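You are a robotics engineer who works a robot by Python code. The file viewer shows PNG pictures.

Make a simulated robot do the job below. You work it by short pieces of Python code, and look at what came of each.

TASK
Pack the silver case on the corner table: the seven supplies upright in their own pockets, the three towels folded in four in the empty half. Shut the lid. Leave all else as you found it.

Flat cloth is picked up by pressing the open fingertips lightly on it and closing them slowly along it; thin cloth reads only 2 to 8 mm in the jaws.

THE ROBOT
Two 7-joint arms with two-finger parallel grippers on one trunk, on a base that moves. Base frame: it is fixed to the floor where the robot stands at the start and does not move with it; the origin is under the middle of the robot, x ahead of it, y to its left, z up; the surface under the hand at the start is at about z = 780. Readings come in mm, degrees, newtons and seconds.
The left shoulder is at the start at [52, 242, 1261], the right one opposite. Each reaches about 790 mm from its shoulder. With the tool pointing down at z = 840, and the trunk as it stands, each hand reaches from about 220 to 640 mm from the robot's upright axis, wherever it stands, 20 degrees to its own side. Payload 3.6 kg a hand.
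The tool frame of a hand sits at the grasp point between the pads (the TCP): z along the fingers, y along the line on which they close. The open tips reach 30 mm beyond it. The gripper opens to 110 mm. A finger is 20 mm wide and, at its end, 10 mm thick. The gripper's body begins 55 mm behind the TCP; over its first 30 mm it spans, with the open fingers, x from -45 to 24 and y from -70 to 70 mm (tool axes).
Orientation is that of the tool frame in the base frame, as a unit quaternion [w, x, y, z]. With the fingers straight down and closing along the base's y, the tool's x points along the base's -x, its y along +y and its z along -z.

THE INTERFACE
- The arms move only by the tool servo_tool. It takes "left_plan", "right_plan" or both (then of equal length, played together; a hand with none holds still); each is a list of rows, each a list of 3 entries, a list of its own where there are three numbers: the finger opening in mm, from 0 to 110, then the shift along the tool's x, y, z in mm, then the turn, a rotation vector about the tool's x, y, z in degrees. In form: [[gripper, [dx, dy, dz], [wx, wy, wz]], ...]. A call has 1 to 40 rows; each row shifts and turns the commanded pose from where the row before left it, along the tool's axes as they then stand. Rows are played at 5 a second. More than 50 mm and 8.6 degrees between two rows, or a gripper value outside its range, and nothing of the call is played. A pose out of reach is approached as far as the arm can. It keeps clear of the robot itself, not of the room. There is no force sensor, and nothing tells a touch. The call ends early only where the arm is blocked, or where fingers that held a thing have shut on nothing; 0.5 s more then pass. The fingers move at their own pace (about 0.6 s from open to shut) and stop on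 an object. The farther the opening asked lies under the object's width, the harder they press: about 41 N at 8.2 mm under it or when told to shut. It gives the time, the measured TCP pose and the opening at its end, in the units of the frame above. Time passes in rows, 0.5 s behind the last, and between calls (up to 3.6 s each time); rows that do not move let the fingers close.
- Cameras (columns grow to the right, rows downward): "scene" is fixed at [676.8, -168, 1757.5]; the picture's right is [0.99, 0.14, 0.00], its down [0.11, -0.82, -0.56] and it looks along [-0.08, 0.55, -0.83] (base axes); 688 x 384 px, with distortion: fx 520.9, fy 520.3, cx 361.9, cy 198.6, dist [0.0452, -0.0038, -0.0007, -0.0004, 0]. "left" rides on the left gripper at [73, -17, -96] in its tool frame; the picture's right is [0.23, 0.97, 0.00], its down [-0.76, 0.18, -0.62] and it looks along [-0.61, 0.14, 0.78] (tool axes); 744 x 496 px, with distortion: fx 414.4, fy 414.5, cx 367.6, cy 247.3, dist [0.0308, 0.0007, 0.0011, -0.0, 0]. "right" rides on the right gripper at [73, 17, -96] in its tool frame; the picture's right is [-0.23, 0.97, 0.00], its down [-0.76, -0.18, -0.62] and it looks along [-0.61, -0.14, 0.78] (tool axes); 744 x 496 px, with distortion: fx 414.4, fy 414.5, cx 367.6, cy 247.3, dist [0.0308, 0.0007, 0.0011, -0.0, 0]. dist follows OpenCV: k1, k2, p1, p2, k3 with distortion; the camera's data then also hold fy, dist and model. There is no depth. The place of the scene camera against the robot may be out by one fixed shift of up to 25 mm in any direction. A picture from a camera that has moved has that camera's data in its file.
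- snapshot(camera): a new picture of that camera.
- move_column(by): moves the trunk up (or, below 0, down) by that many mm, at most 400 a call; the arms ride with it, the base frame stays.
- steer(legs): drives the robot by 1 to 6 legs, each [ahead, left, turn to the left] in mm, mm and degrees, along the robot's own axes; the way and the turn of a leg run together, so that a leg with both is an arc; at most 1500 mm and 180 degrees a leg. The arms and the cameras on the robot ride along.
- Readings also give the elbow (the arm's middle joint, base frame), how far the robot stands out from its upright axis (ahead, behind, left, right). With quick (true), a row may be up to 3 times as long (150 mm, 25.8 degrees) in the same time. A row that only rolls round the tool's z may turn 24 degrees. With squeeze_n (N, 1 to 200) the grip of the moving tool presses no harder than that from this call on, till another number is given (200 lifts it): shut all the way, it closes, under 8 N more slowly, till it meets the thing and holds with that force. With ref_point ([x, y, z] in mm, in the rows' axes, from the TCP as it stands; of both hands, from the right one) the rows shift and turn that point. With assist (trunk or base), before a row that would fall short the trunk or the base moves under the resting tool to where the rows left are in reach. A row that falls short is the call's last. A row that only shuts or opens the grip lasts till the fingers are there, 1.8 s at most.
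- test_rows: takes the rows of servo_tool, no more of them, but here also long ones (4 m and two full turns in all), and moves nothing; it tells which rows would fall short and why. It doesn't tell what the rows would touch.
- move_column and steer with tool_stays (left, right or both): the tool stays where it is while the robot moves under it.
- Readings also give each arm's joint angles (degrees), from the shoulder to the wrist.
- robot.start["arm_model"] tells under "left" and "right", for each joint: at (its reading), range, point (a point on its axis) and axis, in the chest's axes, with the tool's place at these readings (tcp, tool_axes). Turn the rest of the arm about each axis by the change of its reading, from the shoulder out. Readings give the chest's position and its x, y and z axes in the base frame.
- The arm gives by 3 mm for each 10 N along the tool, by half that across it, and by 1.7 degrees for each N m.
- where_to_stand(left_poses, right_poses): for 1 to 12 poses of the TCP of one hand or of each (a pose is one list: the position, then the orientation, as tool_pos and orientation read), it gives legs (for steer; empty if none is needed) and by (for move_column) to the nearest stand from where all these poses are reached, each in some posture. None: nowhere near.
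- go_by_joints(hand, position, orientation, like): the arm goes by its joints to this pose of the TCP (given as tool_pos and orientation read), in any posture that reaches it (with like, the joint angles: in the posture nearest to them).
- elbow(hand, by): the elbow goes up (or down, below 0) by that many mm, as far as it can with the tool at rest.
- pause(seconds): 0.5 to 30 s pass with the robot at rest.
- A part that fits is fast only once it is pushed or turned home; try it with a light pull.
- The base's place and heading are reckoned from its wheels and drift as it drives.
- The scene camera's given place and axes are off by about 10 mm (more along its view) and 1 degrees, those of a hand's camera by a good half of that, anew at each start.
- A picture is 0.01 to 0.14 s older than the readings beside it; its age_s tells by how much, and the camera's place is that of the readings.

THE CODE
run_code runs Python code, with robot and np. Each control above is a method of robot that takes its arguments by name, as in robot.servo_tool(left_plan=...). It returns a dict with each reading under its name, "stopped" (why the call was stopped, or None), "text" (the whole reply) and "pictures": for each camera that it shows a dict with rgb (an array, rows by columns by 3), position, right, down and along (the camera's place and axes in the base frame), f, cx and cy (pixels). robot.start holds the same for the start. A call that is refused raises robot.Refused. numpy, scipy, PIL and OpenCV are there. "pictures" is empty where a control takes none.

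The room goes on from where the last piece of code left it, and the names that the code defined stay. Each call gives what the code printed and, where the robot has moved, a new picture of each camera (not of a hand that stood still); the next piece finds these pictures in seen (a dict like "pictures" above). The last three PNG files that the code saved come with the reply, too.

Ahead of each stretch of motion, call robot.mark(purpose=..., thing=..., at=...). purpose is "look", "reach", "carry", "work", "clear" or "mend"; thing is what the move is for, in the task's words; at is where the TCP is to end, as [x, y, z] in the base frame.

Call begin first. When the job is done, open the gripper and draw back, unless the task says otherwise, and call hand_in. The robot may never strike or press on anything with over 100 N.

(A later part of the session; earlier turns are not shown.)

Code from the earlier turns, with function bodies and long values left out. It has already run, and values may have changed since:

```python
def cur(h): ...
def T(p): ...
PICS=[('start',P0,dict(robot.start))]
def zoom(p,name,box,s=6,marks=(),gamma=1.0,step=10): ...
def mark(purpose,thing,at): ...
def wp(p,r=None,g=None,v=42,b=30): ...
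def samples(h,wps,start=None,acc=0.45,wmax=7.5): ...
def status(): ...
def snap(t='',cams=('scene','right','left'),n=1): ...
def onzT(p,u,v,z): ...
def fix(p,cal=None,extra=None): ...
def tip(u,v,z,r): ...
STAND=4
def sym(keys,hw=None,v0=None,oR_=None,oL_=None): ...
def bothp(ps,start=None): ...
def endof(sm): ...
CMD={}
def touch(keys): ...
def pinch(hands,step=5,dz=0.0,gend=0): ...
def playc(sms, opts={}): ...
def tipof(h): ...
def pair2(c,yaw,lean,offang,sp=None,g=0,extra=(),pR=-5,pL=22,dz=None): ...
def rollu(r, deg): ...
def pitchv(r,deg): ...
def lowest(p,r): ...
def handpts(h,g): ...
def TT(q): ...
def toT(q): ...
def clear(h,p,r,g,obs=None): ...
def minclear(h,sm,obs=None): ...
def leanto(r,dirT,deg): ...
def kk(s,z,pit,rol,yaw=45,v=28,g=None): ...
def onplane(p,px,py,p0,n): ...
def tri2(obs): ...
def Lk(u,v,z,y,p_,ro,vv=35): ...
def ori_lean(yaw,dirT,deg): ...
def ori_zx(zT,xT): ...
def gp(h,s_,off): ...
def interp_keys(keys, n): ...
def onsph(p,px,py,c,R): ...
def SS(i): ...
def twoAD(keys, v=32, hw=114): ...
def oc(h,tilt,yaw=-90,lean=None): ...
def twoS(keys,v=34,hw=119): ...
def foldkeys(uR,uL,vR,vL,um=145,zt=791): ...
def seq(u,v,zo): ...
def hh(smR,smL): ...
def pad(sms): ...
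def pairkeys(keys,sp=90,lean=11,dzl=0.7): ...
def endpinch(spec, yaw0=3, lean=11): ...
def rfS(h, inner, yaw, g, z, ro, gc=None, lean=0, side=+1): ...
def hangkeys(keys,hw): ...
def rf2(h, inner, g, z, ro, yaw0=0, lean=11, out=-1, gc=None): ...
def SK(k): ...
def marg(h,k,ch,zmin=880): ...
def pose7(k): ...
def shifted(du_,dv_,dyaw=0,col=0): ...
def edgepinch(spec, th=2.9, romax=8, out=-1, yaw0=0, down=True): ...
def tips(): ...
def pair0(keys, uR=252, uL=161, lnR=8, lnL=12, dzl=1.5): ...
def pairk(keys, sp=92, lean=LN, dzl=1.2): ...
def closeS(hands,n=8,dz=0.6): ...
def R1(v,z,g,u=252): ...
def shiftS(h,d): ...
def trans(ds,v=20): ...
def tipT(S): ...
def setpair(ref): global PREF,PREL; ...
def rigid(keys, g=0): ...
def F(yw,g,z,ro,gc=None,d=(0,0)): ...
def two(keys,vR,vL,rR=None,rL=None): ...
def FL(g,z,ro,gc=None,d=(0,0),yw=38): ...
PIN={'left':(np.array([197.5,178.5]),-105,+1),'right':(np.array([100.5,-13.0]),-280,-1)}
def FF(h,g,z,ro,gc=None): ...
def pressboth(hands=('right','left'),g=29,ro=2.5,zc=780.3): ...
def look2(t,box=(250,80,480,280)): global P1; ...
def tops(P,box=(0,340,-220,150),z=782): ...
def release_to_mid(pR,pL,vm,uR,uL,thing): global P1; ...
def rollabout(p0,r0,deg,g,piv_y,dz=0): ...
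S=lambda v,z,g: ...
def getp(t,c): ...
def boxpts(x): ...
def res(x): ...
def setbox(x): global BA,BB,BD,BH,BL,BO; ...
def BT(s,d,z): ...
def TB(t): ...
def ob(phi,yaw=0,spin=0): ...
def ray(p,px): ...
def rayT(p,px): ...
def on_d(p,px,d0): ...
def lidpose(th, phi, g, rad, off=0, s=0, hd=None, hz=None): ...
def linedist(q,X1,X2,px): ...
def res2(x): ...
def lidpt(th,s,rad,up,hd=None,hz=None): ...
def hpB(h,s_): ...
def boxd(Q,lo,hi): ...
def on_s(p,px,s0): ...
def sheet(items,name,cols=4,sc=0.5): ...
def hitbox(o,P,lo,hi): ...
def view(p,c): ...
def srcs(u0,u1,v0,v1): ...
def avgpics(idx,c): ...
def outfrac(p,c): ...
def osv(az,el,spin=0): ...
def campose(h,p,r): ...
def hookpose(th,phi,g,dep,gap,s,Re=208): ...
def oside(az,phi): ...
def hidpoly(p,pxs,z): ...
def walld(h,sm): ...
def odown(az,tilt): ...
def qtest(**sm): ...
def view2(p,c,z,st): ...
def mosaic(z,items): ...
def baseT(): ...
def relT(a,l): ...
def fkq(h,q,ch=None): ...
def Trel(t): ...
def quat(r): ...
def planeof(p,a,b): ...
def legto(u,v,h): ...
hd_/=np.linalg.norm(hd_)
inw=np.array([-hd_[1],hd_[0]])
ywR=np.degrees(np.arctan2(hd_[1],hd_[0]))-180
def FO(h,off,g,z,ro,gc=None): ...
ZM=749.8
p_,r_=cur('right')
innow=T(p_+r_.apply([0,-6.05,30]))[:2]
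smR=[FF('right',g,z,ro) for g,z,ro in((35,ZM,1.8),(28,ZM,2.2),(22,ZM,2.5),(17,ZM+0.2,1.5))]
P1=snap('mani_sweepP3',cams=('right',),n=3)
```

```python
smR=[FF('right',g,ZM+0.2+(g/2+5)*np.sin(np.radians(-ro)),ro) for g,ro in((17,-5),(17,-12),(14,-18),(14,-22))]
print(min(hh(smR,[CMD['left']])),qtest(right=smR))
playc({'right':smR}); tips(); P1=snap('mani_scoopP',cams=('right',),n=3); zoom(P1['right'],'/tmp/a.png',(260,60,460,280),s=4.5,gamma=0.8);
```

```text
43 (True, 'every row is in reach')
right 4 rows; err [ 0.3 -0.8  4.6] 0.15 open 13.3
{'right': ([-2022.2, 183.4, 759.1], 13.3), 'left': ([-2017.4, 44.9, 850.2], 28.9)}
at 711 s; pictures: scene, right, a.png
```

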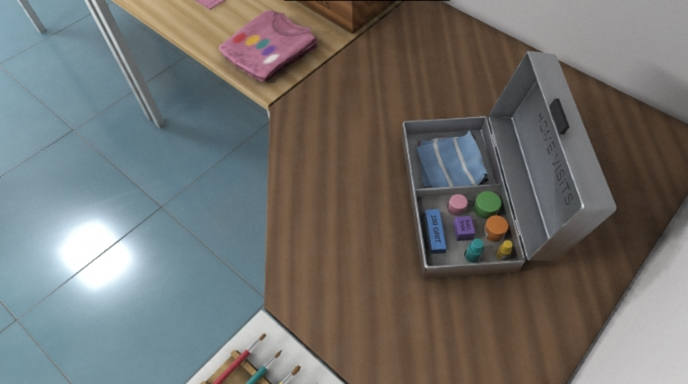

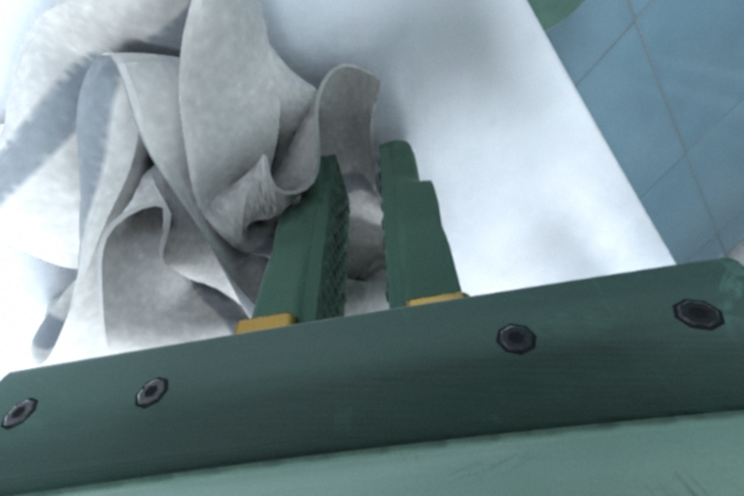

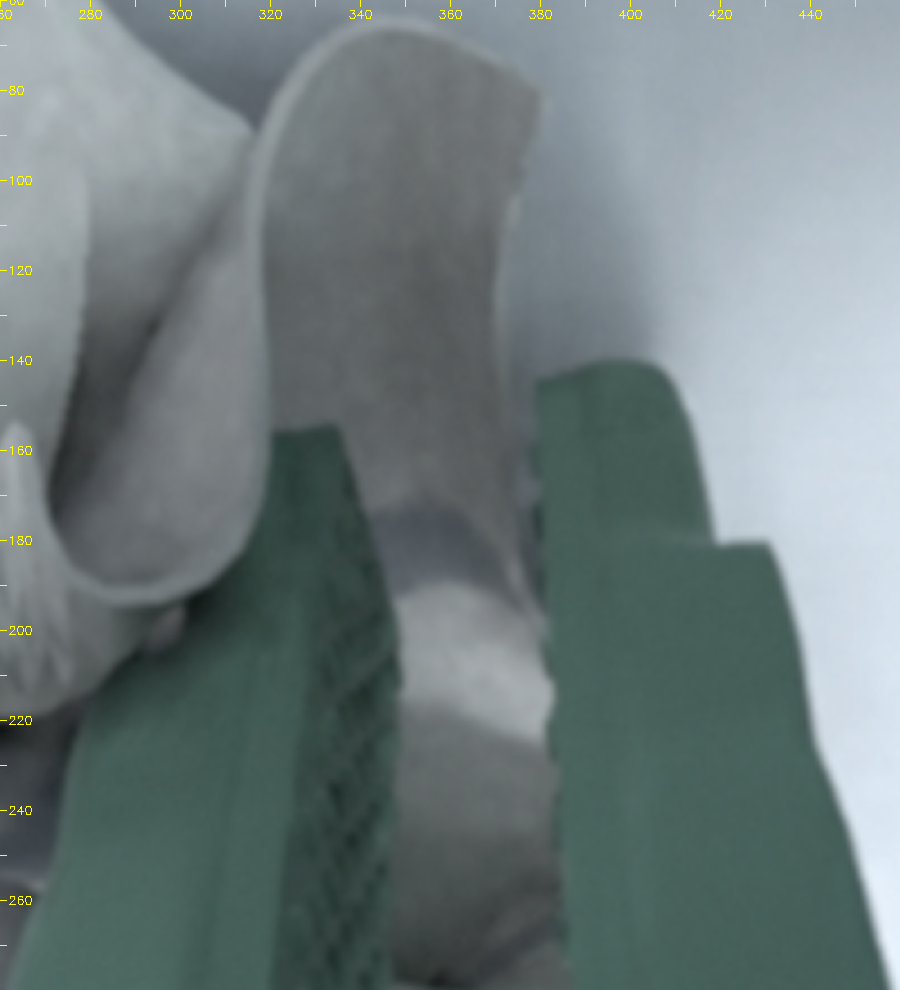

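```python
import inspect
status(); print(tips()); print(PIN, ZM, baseT())
```

```text
right [-2033.3   181.9   786.9] yaw/pitch/roll [-82.    0.1  22. ] open 13.3 q [  92.    8.  -94.   55. -112.  108.  115.] elb [-1981.   427.  1024.]
left [-2017.4    44.9   880.2] yaw/pitch/roll [115.1   0.1  -0.1] open 28.9 q [ 101.   20.  -89.   78.  122. -108.    7.] elb [-1770.  -104.  1077.]
chest [-1585.8   310.3  1097.7] t 711.2
{'right': ([-2022.2, 183.4, 759.1], 13.3), 'left': ([-2017.4, 44.9, 850.2], 28.9)}
None
{'left': (array([197.5, 178.5]), -105, 1), 'right': (array([-2029.4,   183.3]), np.float64(-81.87937031027481), -1)} 749.8 [-1505.5   340.9  -158.5]
at 711 s; pictures: none, as the robot has not moved
```

```python
P=snap('c1',('right','left'))
print(type(P), P.keys() if hasattr(P,'keys') else '')
import os; print(os.getcwd(), sorted(os.listdir('.'))[-5:])
print(FF('right',12,ZM+3,-12))
print(CMD['right'])
```

```text
<class 'dict'> dict_keys(['right', 'left'])
/workdir/runs/start0 ['s2.png', 's3.png', 'z1.png', 'z2.png', 'z3.png']
(array([-1646.2,   212.1,   782.1]), Rotation.from_matrix(array([[-0.3,  0.9,  0.2],
                            [ 0.9,  0.3,  0.1],
                            [-0. ,  0.2, -1. ]])), 12.0)
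(array([-1650. ,   210.8,   782.3]), Rotation.from_matrix(array([[-0.3,  0.9,  0.4],
                            [ 0.9,  0.3,  0.1],
                            [-0. ,  0.4, -0.9]])), 14.0)
at 711 s; pictures: none, as the robot has not moved
```

```python
from PIL import Image
for c in ('right','left'):
    Image.fromarray(P[c]['rgb']).resize((1488,992),Image.LANCZOS).save(f'v_{c}.png')
```

```text
at 711 s; pictures: v_right.png, v_left.png
```

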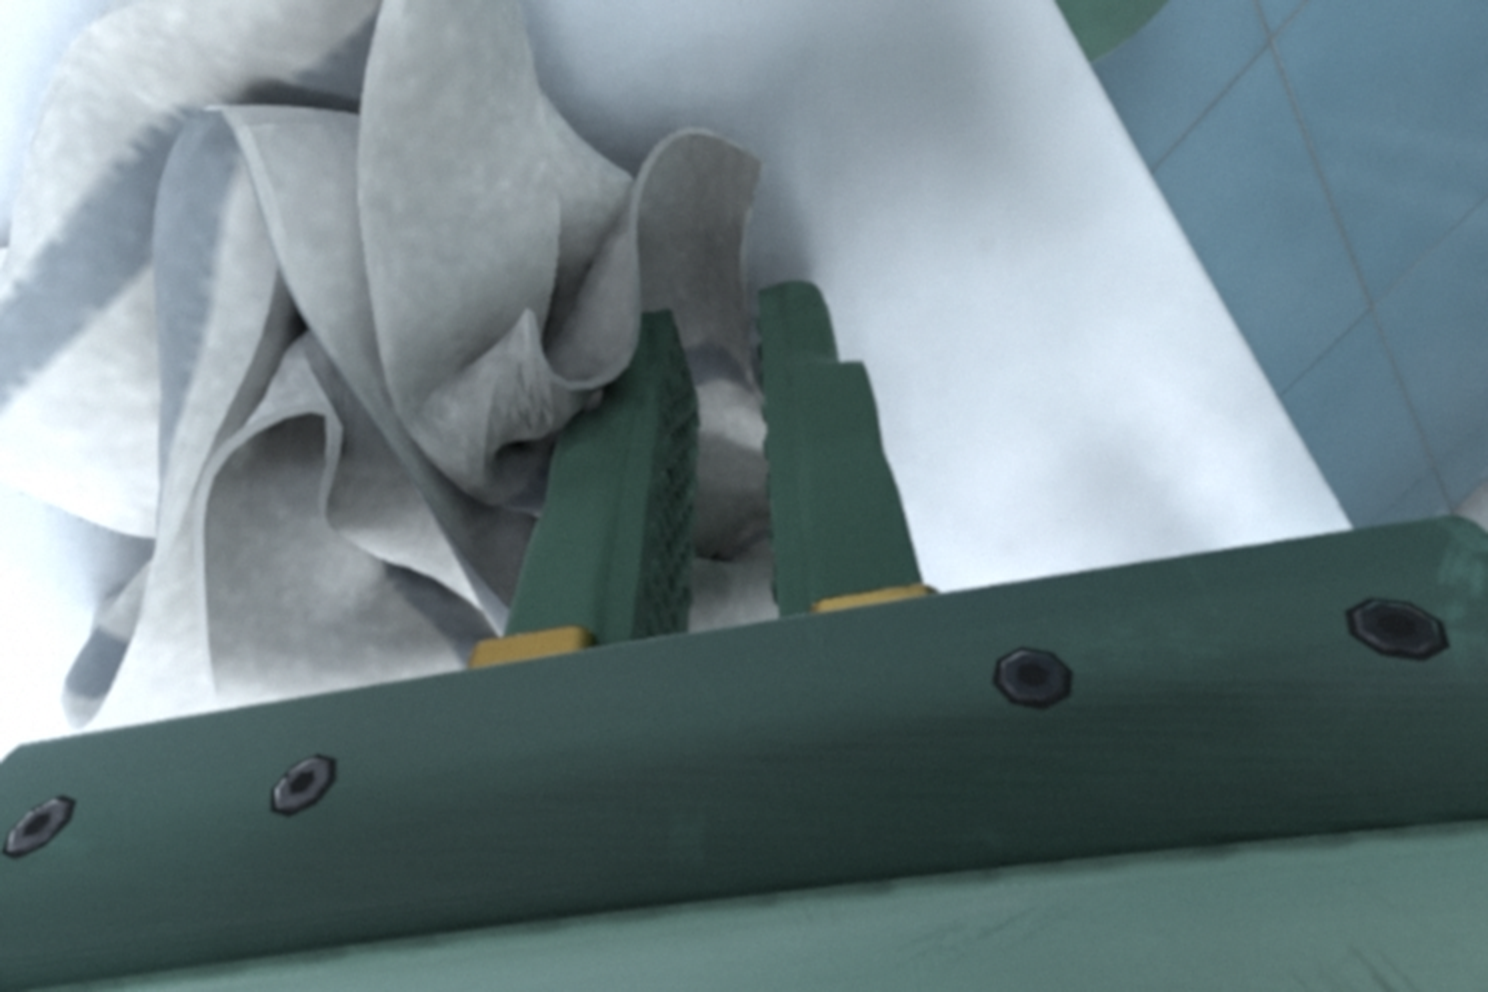

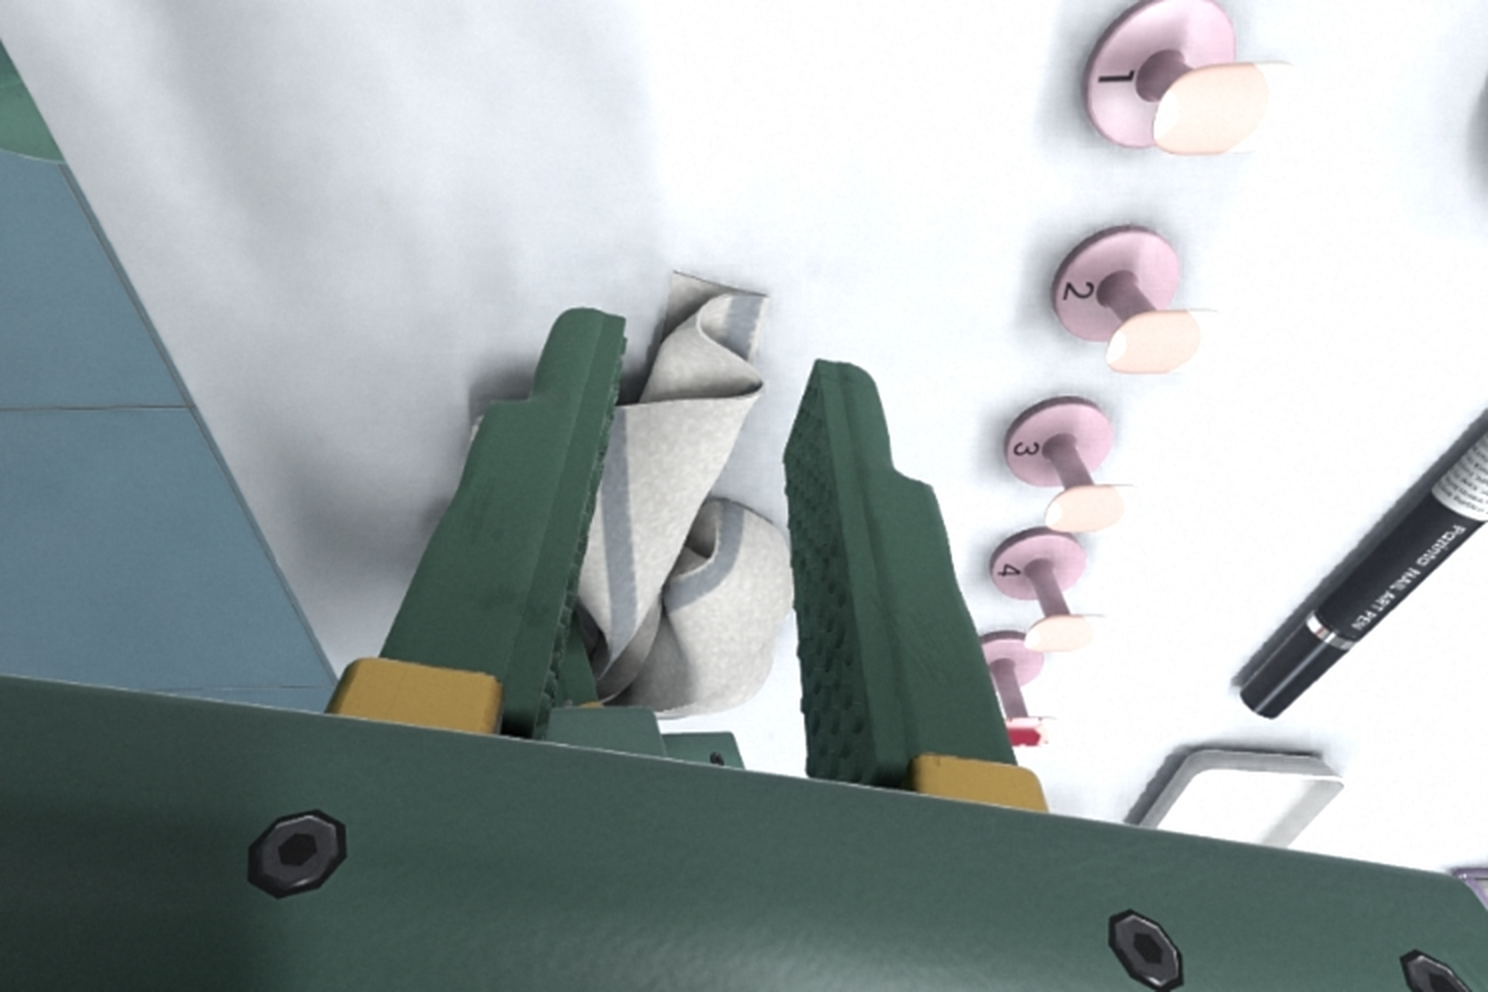

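```python
mark('reach','third towel',(-2027,183,781))
sm=[FF('right',13,ZM+4.5,-15.5),FF('right',12,ZM+2.5,-8.5),FF('right',11,ZM+1.5,-2.5),FF('right',7,ZM+1.5,1,gc=0),FF('right',4,ZM+2.3,0,gc=0),FF('right',4,ZM+2.3,0,gc=0)]
def showsm(sm):
    for p,r,g in sm:
        print(np.round(tipT((p,r,g)),1), g)
print(np.round(tipT(CMD['right']),1))
showsm(sm)
print(qtest(right=sm))
```

```text
[-2022.5   184.3   754.5]
[-2023.    184.2   754.3] 13.0
[-2023.5   184.2   752.3] 12.0
[-2024.    184.1   751.3] 11.0
[-2026.    183.8   751.3] 0.0
[-2027.5   183.6   752.1] 0.0
[-2027.5   183.6   752.1] 0.0
(True, 'every row is in reach')
at 711 s; pictures: scene
```

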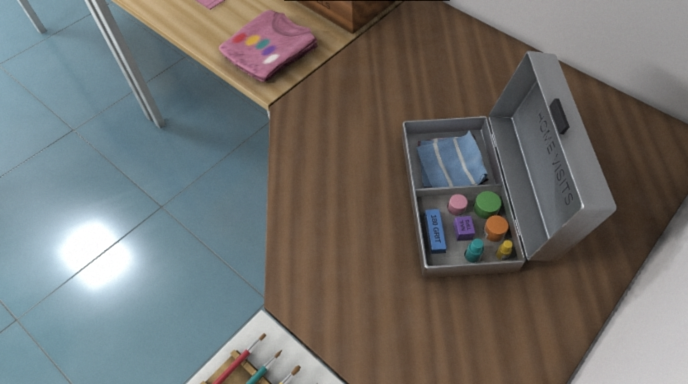

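```python
r=playc(dict(right=sm))
status(); print(tips())
P=snap('c2',('right',))
Image.fromarray(P['right']['rgb']).resize((1488,992),Image.LANCZOS).save('v_right.png')
```

```text
right 6 rows; err [ 1.2 -0.6  1.4] 0.36 open 2.0
right [-2026.3   183.    783.5] yaw/pitch/roll [-81.8  -0.2   0.3] open 2.0 q [  92.   15.  -96.   81. -128.   96.  142.] elb [-1992.   464.  1029.]
left [-2018.     44.8   880.1] yaw/pitch/roll [115.3   0.1  -0.1] open 28.9 q [ 101.   20.  -89.   78.  122. -108.    7.] elb [-1769.  -105.  1077.]
chest [-1586.5   310.   1097.4] t 712.4
{'right': ([-2026.1, 183.1, 753.5], 2.0), 'left': ([-2017.9, 44.8, 850.1], 28.9)}
None
at 712 s; pictures: scene, right, v_right.png
```

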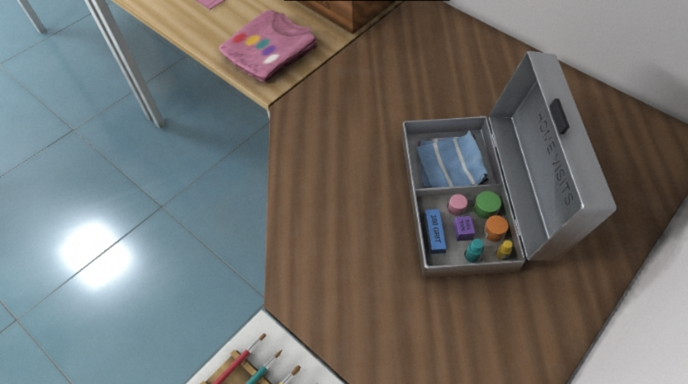

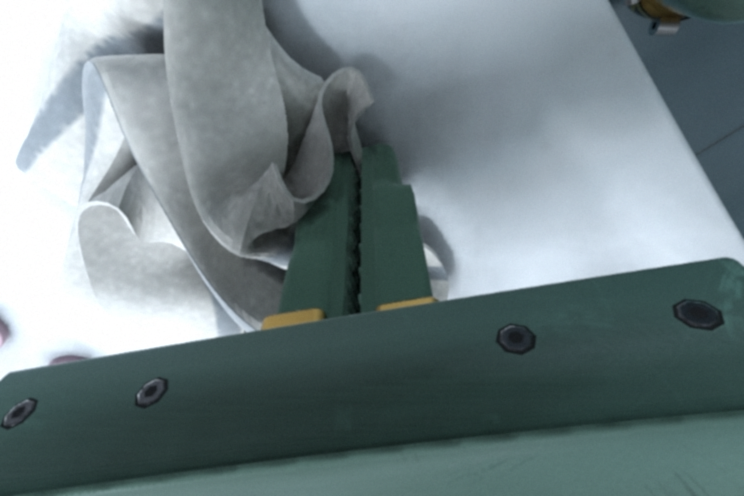

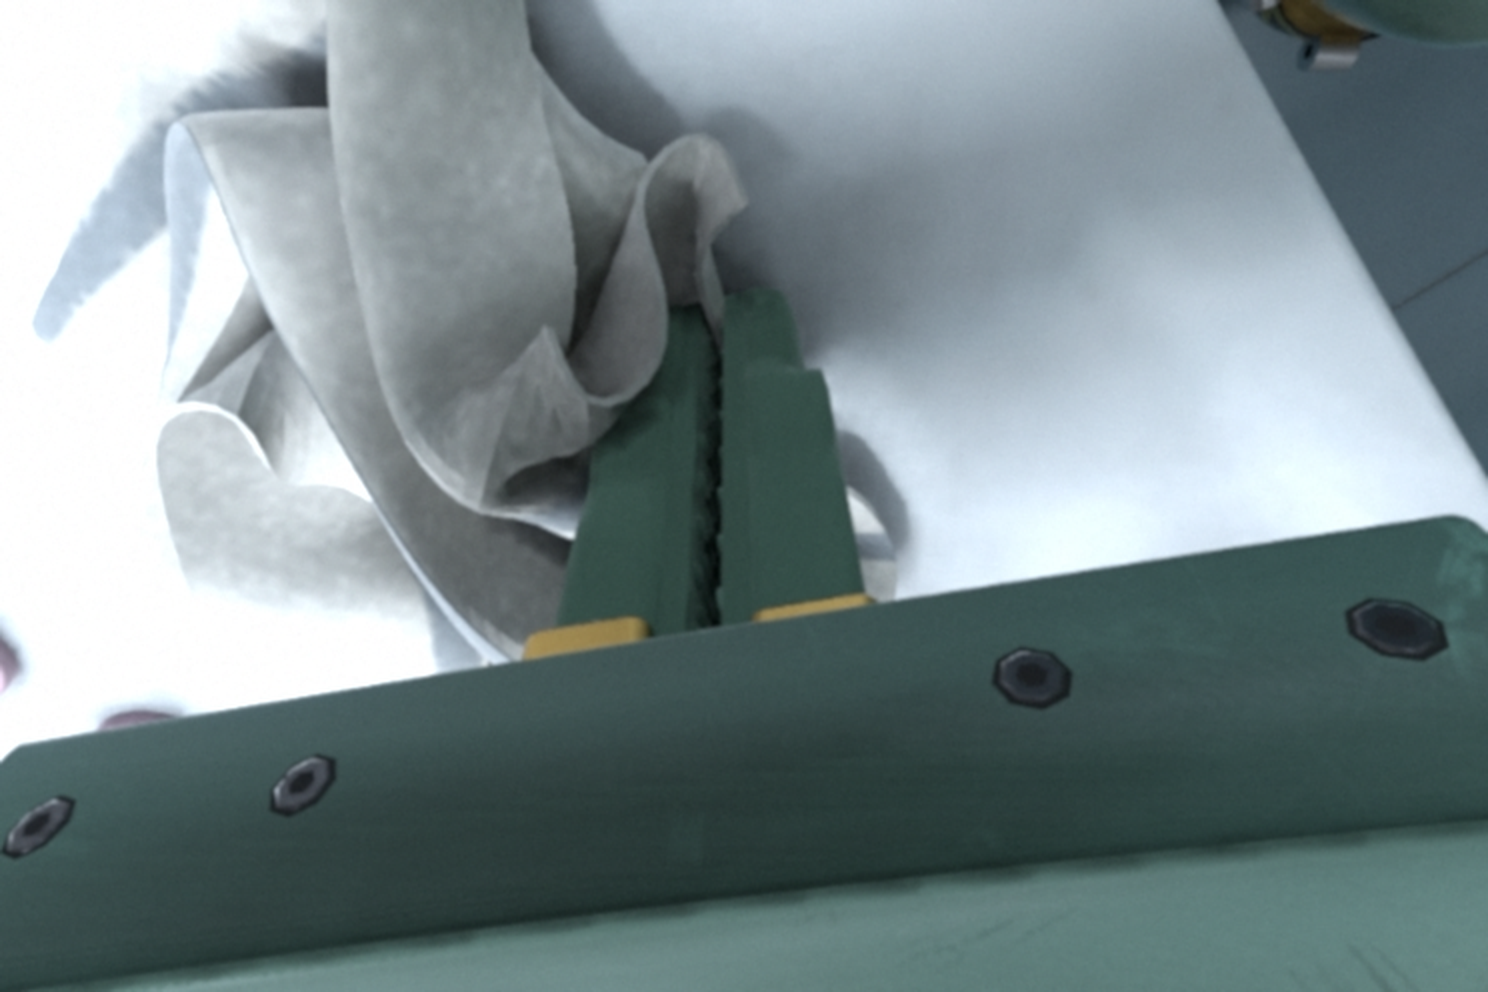

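```python
print(type(PICS), list(PICS.keys())[-25:])
P=snap('c3',('left',))
Image.fromarray(P['left']['rgb']).resize((1488,992),Image.LANCZOS).save('v_left.png')
```

```text
Traceback (most recent call last):
  File "code394", line 1, in <module>
    print(type(PICS), list(PICS.keys())[-25:])
                           ^^^^^^^^^
AttributeError: 'list' object has no attribute 'keys'
at 712 s; pictures: none, as the robot has not moved
```

```python
print(len(PICS), type(PICS[-1]))
for e in PICS[-40:]:
    print([x if isinstance(x,(str,int,float)) else type(x).__name__ for x in (e if not isinstance(e,dict) else e.values())][:6], end=' | ')
P=snap('c3',('left',))
Image.fromarray(P['left']['rgb']).resize((1488,992),Image.LANCZOS).save('v_left.png')
```

```text
255 <class 'tuple'>
['comb1_blue', 'dict', 'dict'] | ['comb2_blue', 'dict', 'dict'] | ['blue_in', 'dict', 'dict'] | ['pre_tab', 'dict', 'dict'] | ['lid20', 'dict', 'dict'] | ['lid91', 'dict', 'dict'] | ['lid_free', 'dict', 'dict'] | ['in_box', 'dict', 'dict'] | ['in_box2', 'dict', 'dict'] | ['scene_now', 'dict', 'dict'] | ['box_corner', 'dict', 'dict'] | ['survey_L', 'dict', 'dict'] | ['pre_hook', 'dict', 'dict'] | ['lid40', 'dict', 'dict'] | ['box_shut', 'dict', 'dict'] | ['behind_lid', 'dict', 'dict'] | ['scene_now2', 'dict', 'dict'] | ['survey_R', 'dict', 'dict'] | ['survey_wall', 'dict', 'dict'] | ['survey_back', 'dict', 'dict'] | ['survey_back2', 'dict', 'dict'] | ['survey_under', 'dict', 'dict'] | ['survey_floor', 'dict', 'dict'] | ['mani_close', 'dict', 'dict'] | ['mani_close2', 'dict', 'dict'] | ['mani_front', 'dict', 'dict'] | ['mani_pre', 'dict', 'dict'] | ['mani_B', 'dict', 'dict'] | ['mani_stand', 'dict', 'dict'] | ['mani_B3', 'dict', 'dict'] | ['mani_P', 'dict', 'dict'] | ['mani_pressP', 'dict', 'dict']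 | ['mani_sweepP', 'dict', 'dict'] | ['mani_pressP2', 'dict', 'dict'] | ['mani_sweepP2', 'dict', 'dict'] | ['mani_pressP3', 'dict', 'dict'] | ['mani_sweepP3', 'dict', 'dict'] | ['mani_scoopP', 'dict', 'dict'] | ['c1', 'dict', 'dict'] | ['c2', 'dict', 'dict'] |
at 712 s; pictures: v_left.png
```

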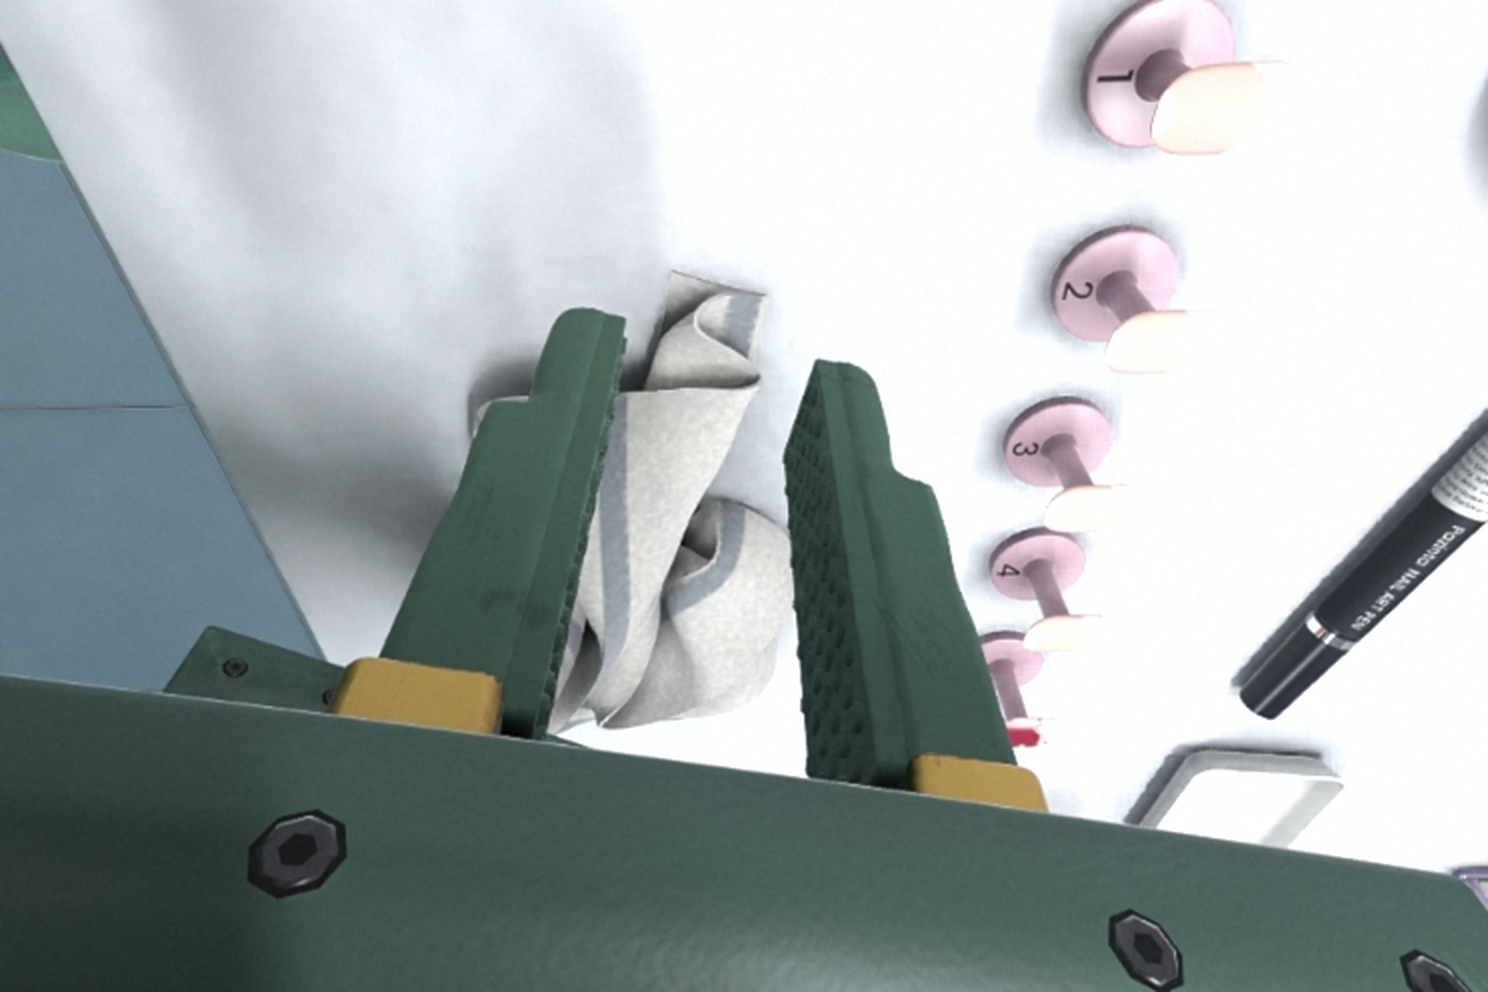

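```python
def gp(tag):
    for e in PICS[::-1]:
        if e[0]==tag: return e
ims=[]
for tag in ('mani_close2','mani_front','mani_pre','mani_stand'):
    e=gp(tag); print(tag, list(e[1].keys()), list(e[2].keys())[:5])
    for c in e[1]:
        if c!='scene':
            ims.append((tag,c,e[1][c]['rgb']))
print([(a,b) for a,b,_ in ims])
n=len(ims)
Wd=744*2; H=496*((n+1)//2)
im=Image.new('RGB',(Wd,H))
for i,(a,b,x) in enumerate(ims): im.paste(Image.fromarray(x),((i%2)*744,(i//2)*496))
im.save('ov.png')
```

```text
mani_close2 ['left'] ['stopped', 'text', 'time_s', 'left_tool_pos', 'left_orientation']
mani_front ['left', 'right'] ['stopped', 'text', 'time_s', 'left_tool_pos', 'left_orientation']
mani_pre ['left'] ['stopped', 'text', 'time_s', 'left_tool_pos', 'left_orientation']
mani_stand ['left', 'right'] ['stopped', 'text', 'time_s', 'left_tool_pos', 'left_orientation']
[('mani_close2', 'left'), ('mani_front', 'left'), ('mani_front', 'right'), ('mani_pre', 'left'), ('mani_stand', 'left'), ('mani_stand', 'right')]
at 712 s; pictures: ov.png
```

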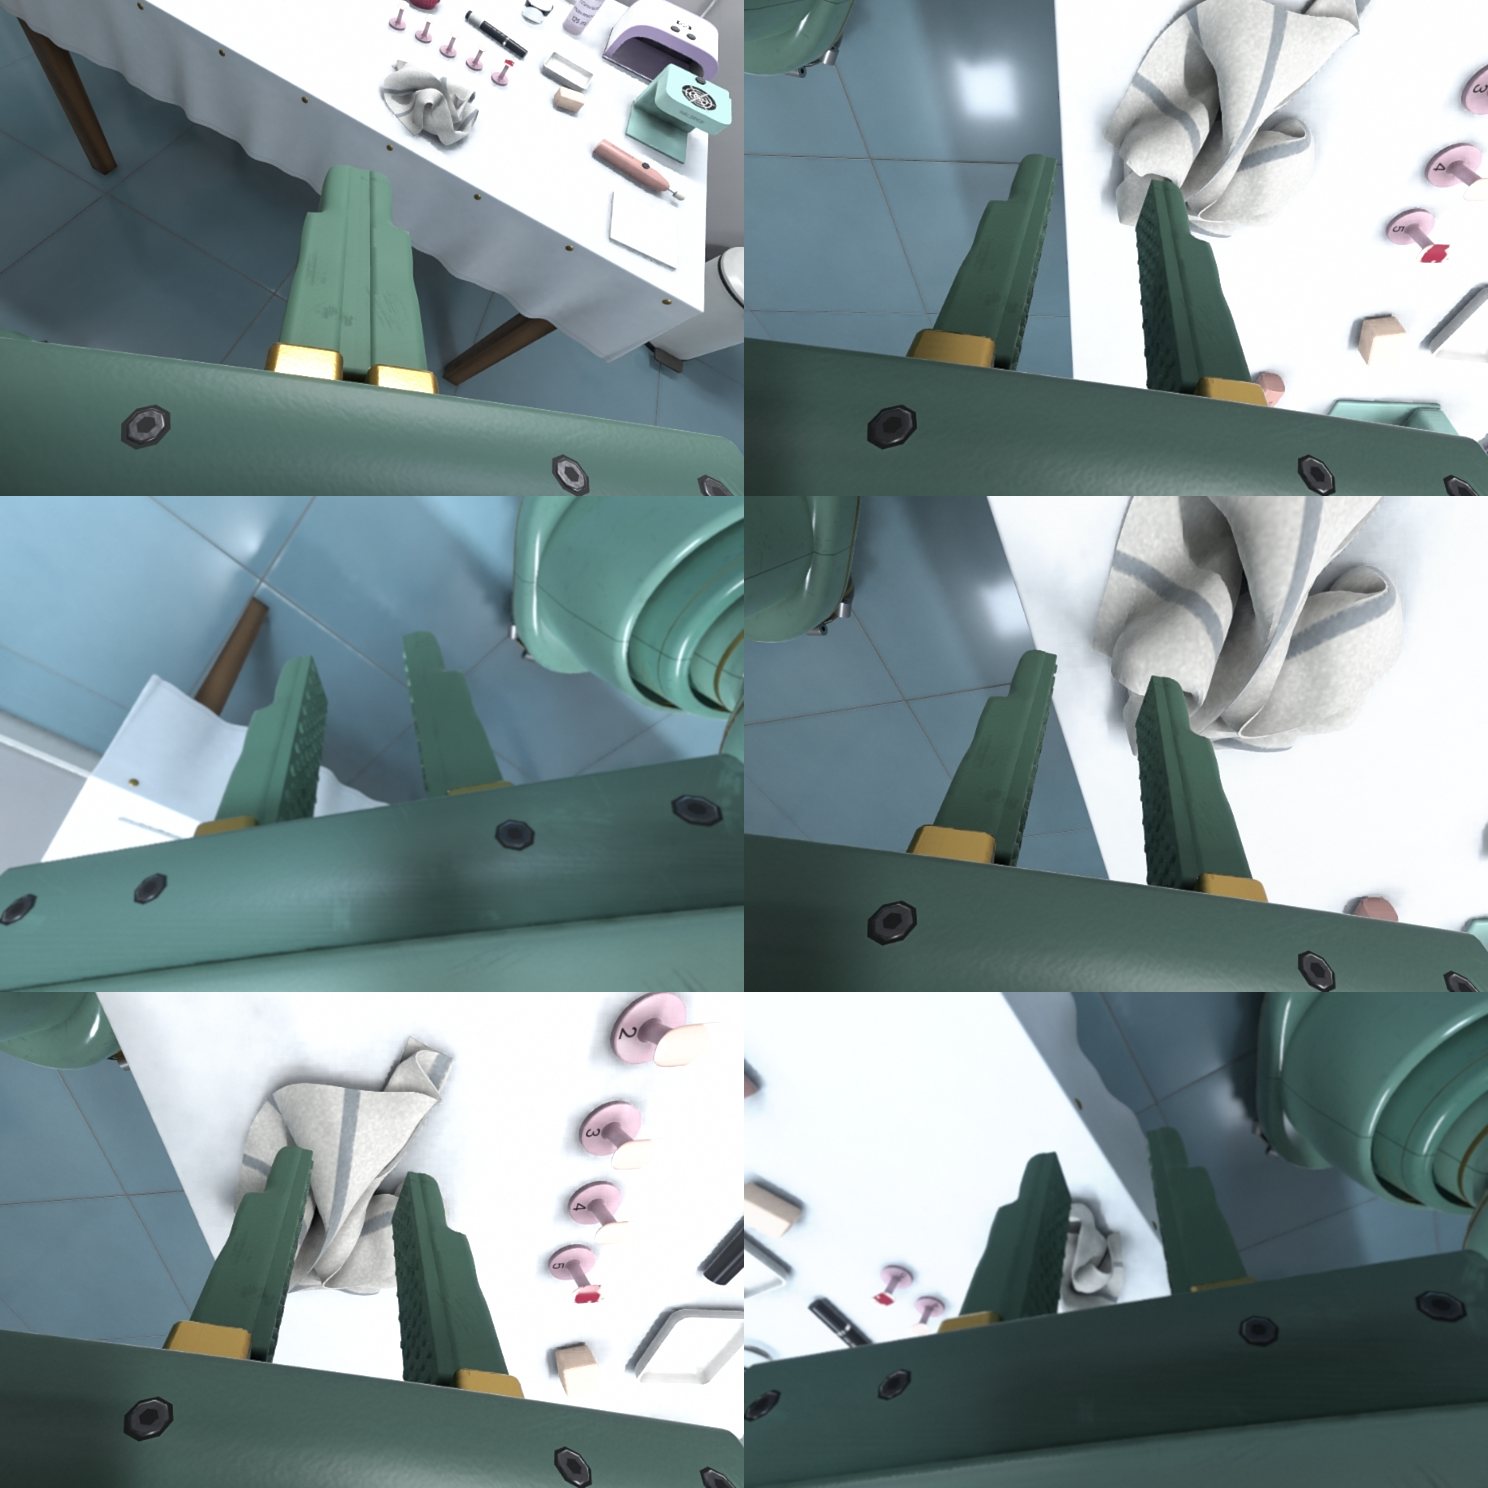

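```python
pL=P['left']
for nm,(x,y,z) in dict(B=(336,135,752),hem1=(383,148,752),apex=(380,192,769),top2=(240,203,765)).items():
    print(nm,np.round(onzT(pL,x,y,z),1))
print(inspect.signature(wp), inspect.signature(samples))
rR=CMD['right'][1]
wps=[wp(tip(-2034,200,790,rR),rR,0,v=22),wp(tip(-2052,245,835,rR),rR,0,v=26),wp(tip(-2066,282,852,rR),rR,0,v=20)]
sm=samples('right',wps,start=CMD['right'])
showsm(sm); print(qtest(right=sm))
```

```text
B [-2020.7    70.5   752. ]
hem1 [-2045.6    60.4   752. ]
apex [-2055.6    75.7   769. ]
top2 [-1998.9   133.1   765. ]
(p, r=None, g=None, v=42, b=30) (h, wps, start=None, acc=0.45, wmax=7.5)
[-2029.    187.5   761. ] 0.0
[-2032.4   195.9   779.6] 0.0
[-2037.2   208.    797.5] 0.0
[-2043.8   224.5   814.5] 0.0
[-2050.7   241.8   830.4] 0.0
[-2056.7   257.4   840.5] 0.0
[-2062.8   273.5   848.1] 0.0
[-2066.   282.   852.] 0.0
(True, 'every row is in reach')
at 712 s; pictures: scene
```

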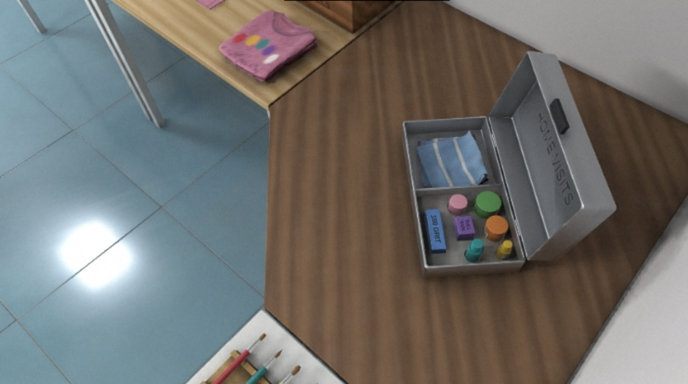

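```python
wps=[wp(tip(-2034,200,790,rR),rR,0,v=22),wp(tip(-2052,245,835,rR),rR,0,v=26),wp(tip(-2072,300,858,rR),rR,0,v=20)]
sm=samples('right',wps,start=CMD['right'])
mark('work','third towel',(-2072,300,888))
r=playc(dict(right=sm))
status(); print(tips())
P=snap('c4',('right','left'))
for c in ('right','left'):
    Image.fromarray(P[c]['rgb']).resize((1488,992),Image.LANCZOS).save(f'v_{c}.png')
```

```text
right 9 rows; err [ 0.8 -0.1 -0.3] 0.37 open 2.0
right [-2071.2   299.9   887.7] yaw/pitch/roll [-81.6  -0.2   0.1] open 2.0 q [ 105.   36.  -94.   97. -123.  105.  131.] elb [-2001.   580.  1096.]
left [-2018.2    44.8   880. ] yaw/pitch/roll [115.3   0.1  -0.1] open 28.9 q [ 101.   20.  -89.   78.  122. -108.    7.] elb [-1769.  -105.  1077.]
chest [-1586.7   310.   1097.4] t 714.6
{'right': ([-2071.2, 300.0, 857.7], 2.0), 'left': ([-2018.1, 44.8, 850.0], 28.9)}
None
Traceback (most recent call last):
  File "code398", line 6, in <module>
    P=snap('c4',('right','left'))
  File "code21", line 45, in snap
    ps=[robot.snapshot(camera=c)['pictures'][c] for _ in range(n)];p=tag(ps[-1],c,STAND)
                                                                     ~~~^^^^^^^^^^^^^^^^
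TypeError: 'str' object is not callable
at 715 s; pictures: scene, right
```

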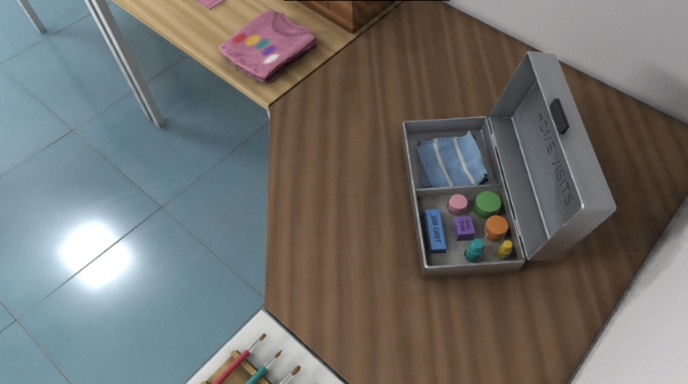

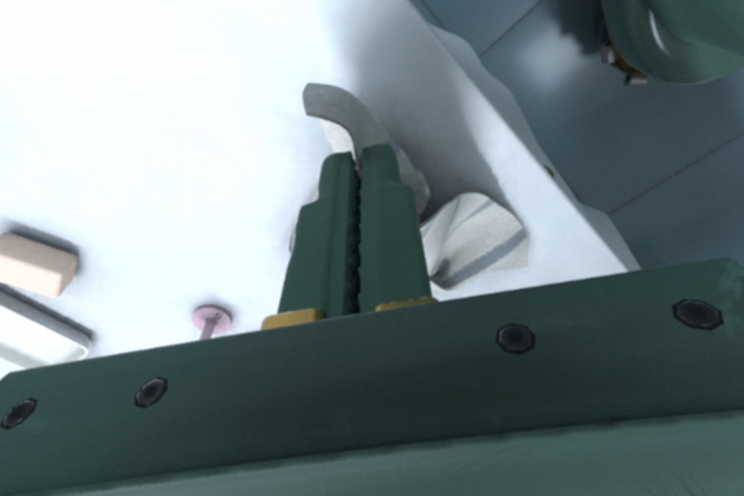

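```python
e_=gp('c3'); p_=e_[1]['left']
print({k:(v if isinstance(v,(str,int,float)) else type(v).__name__) for k,v in p_.items()})
print(STAND)
import types
G=globals()
used={}
def names(co):
    s=set(co.co_names)
    for k in co.co_consts:
        if isinstance(k,types.CodeType): s|=names(k)
    return s
for k,v in list(G.items()):
    if isinstance(v,types.FunctionType) and v.__code__.co_filename.startswith('code'):
        for nme in names(v.__code__):
            if nme in ('tag','n','im','H','Wd','e','c','x','a','b','r','f','P','pL','rR','y','z','nm','ims','i','sm','wps','gp','showsm','G','used','names','k','v'):
                used.setdefault(nme,[]).append(k)
print(used)
import dis
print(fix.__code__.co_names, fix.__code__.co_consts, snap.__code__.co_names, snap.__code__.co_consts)
```

```text
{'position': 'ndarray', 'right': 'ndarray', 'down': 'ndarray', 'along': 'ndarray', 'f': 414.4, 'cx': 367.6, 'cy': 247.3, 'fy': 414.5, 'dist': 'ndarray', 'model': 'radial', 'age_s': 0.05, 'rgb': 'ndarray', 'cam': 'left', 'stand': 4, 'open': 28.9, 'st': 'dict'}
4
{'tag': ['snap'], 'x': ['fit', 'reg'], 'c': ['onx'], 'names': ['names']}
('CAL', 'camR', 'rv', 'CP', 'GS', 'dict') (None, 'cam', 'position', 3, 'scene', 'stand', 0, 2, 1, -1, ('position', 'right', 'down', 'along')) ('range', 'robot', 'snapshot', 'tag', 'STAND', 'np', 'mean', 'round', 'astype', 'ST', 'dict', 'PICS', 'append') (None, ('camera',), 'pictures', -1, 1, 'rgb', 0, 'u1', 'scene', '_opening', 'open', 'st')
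at 715 s; pictures: none, as the robot has not moved
```

```python
def tag(p,c,s):
    q=dict(p); q['cam']=c; q['stand']=s; return q
def sv(P,cams=('right','left'),s=2):
    for c_ in cams:
        Image.fromarray(P[c_]['rgb']).resize((int(P[c_]['rgb'].shape[1]*s),int(P[c_]['rgb'].shape[0]*s)),Image.LANCZOS).save(f'v_{c_}.png')
P=snap('c4',('right','left')); sv(P)
```

```text
at 715 s; pictures: v_right.png, v_left.png
```

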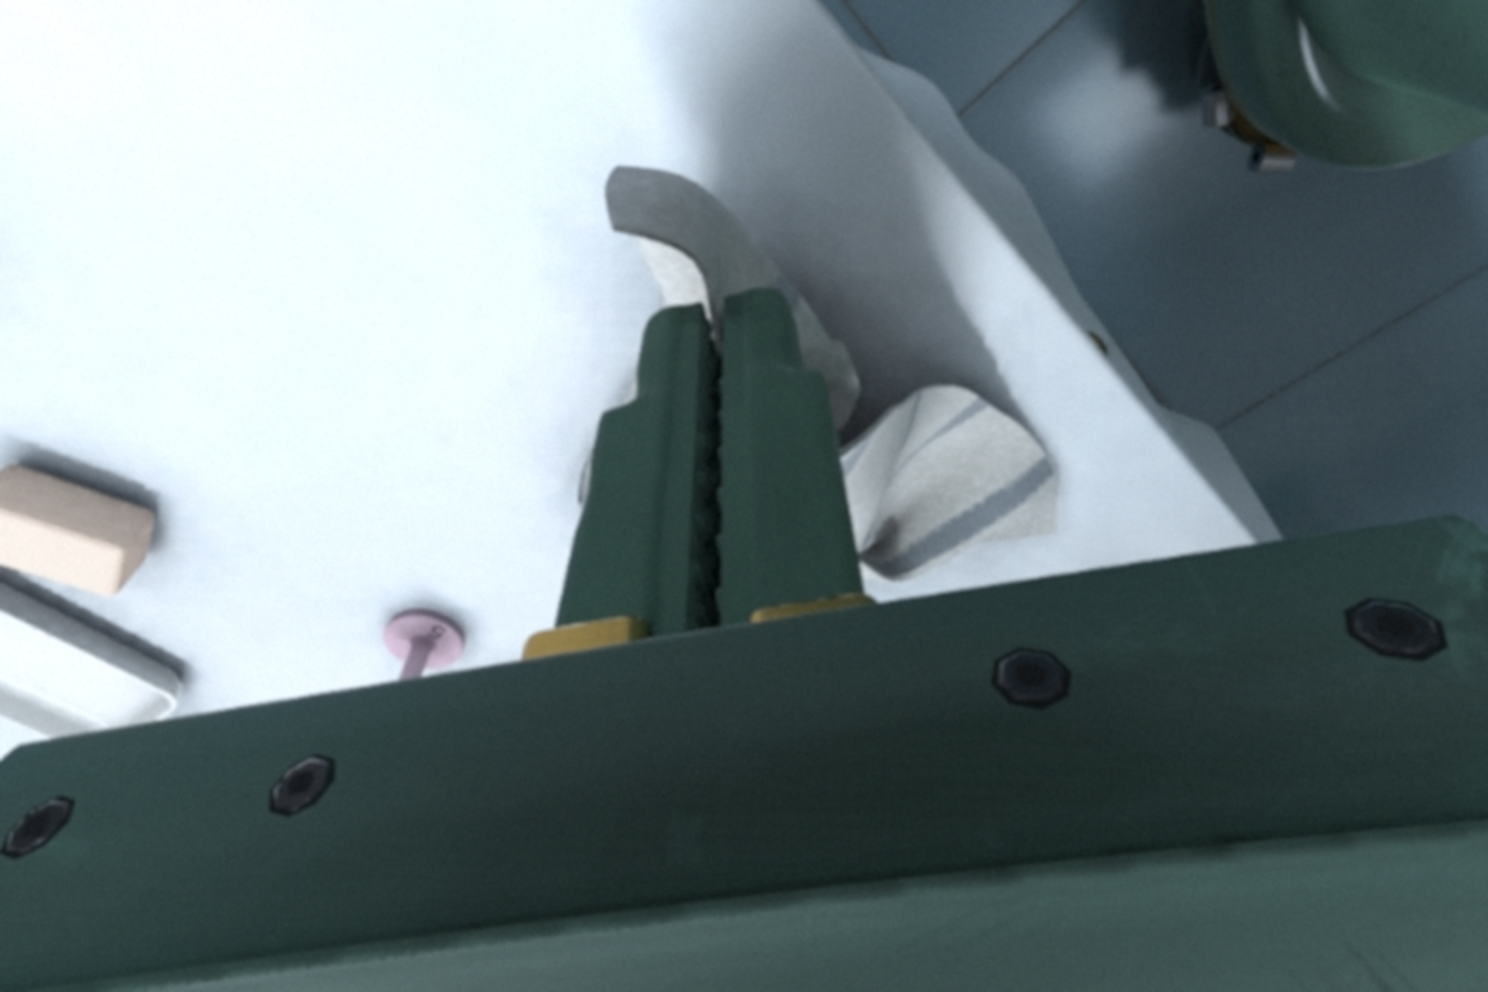

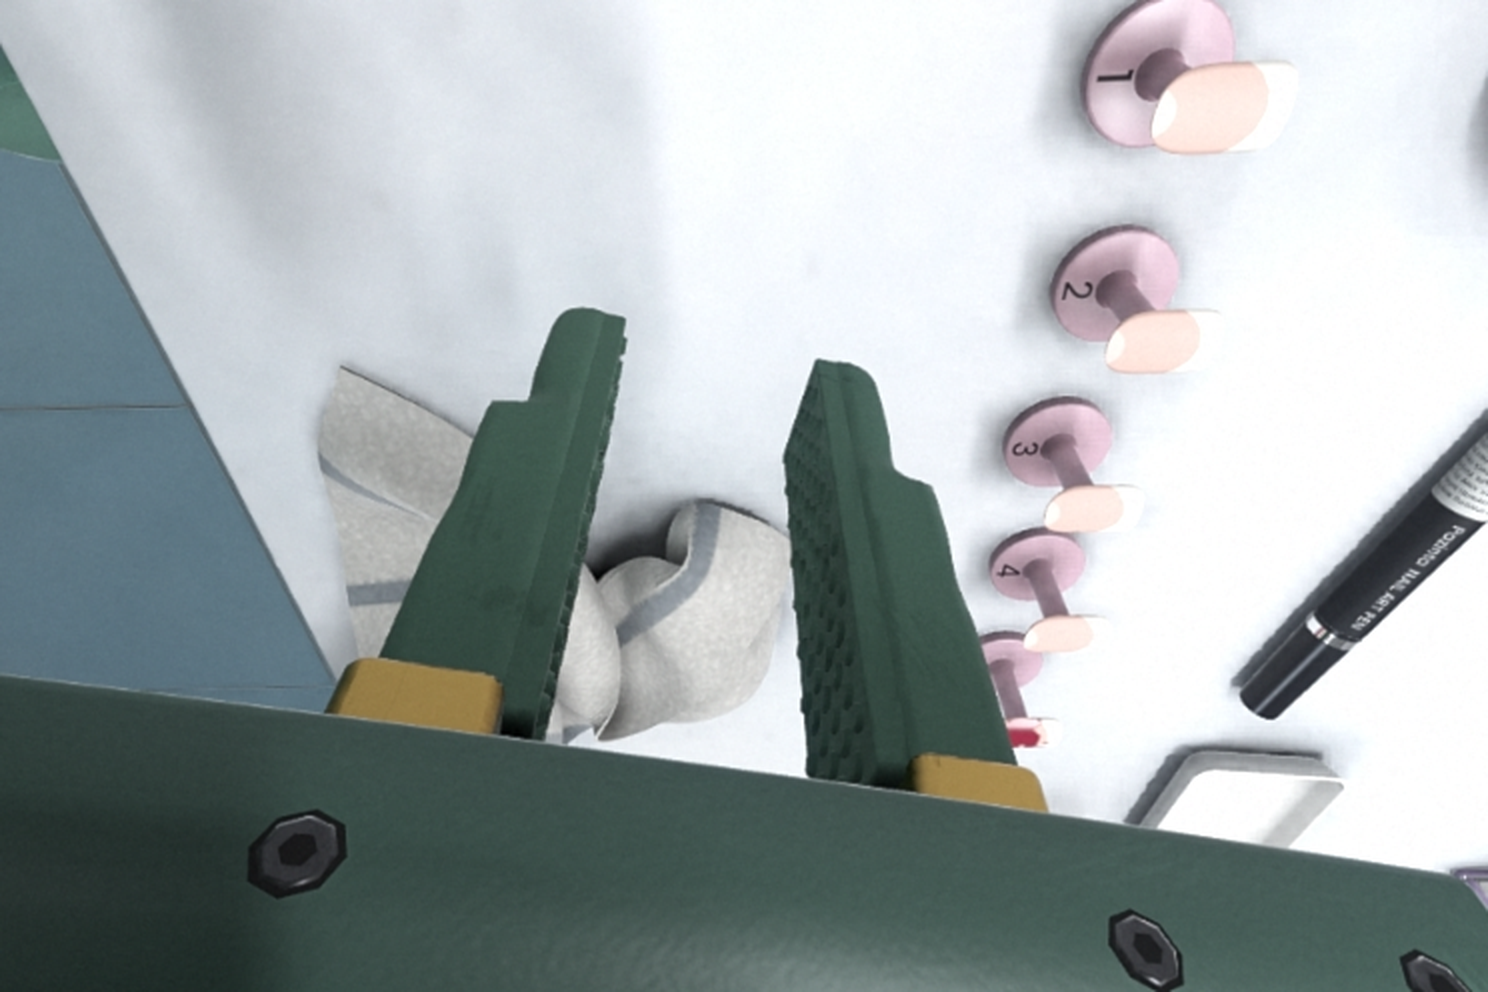

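```python
zoom(P['left'],'z1.png',(140,165,320,345),s=6)
zoom(P['right'],'z2.png',(400,175,560,305),s=7)
```

```text
at 715 s; pictures: z1.png, z2.png
```

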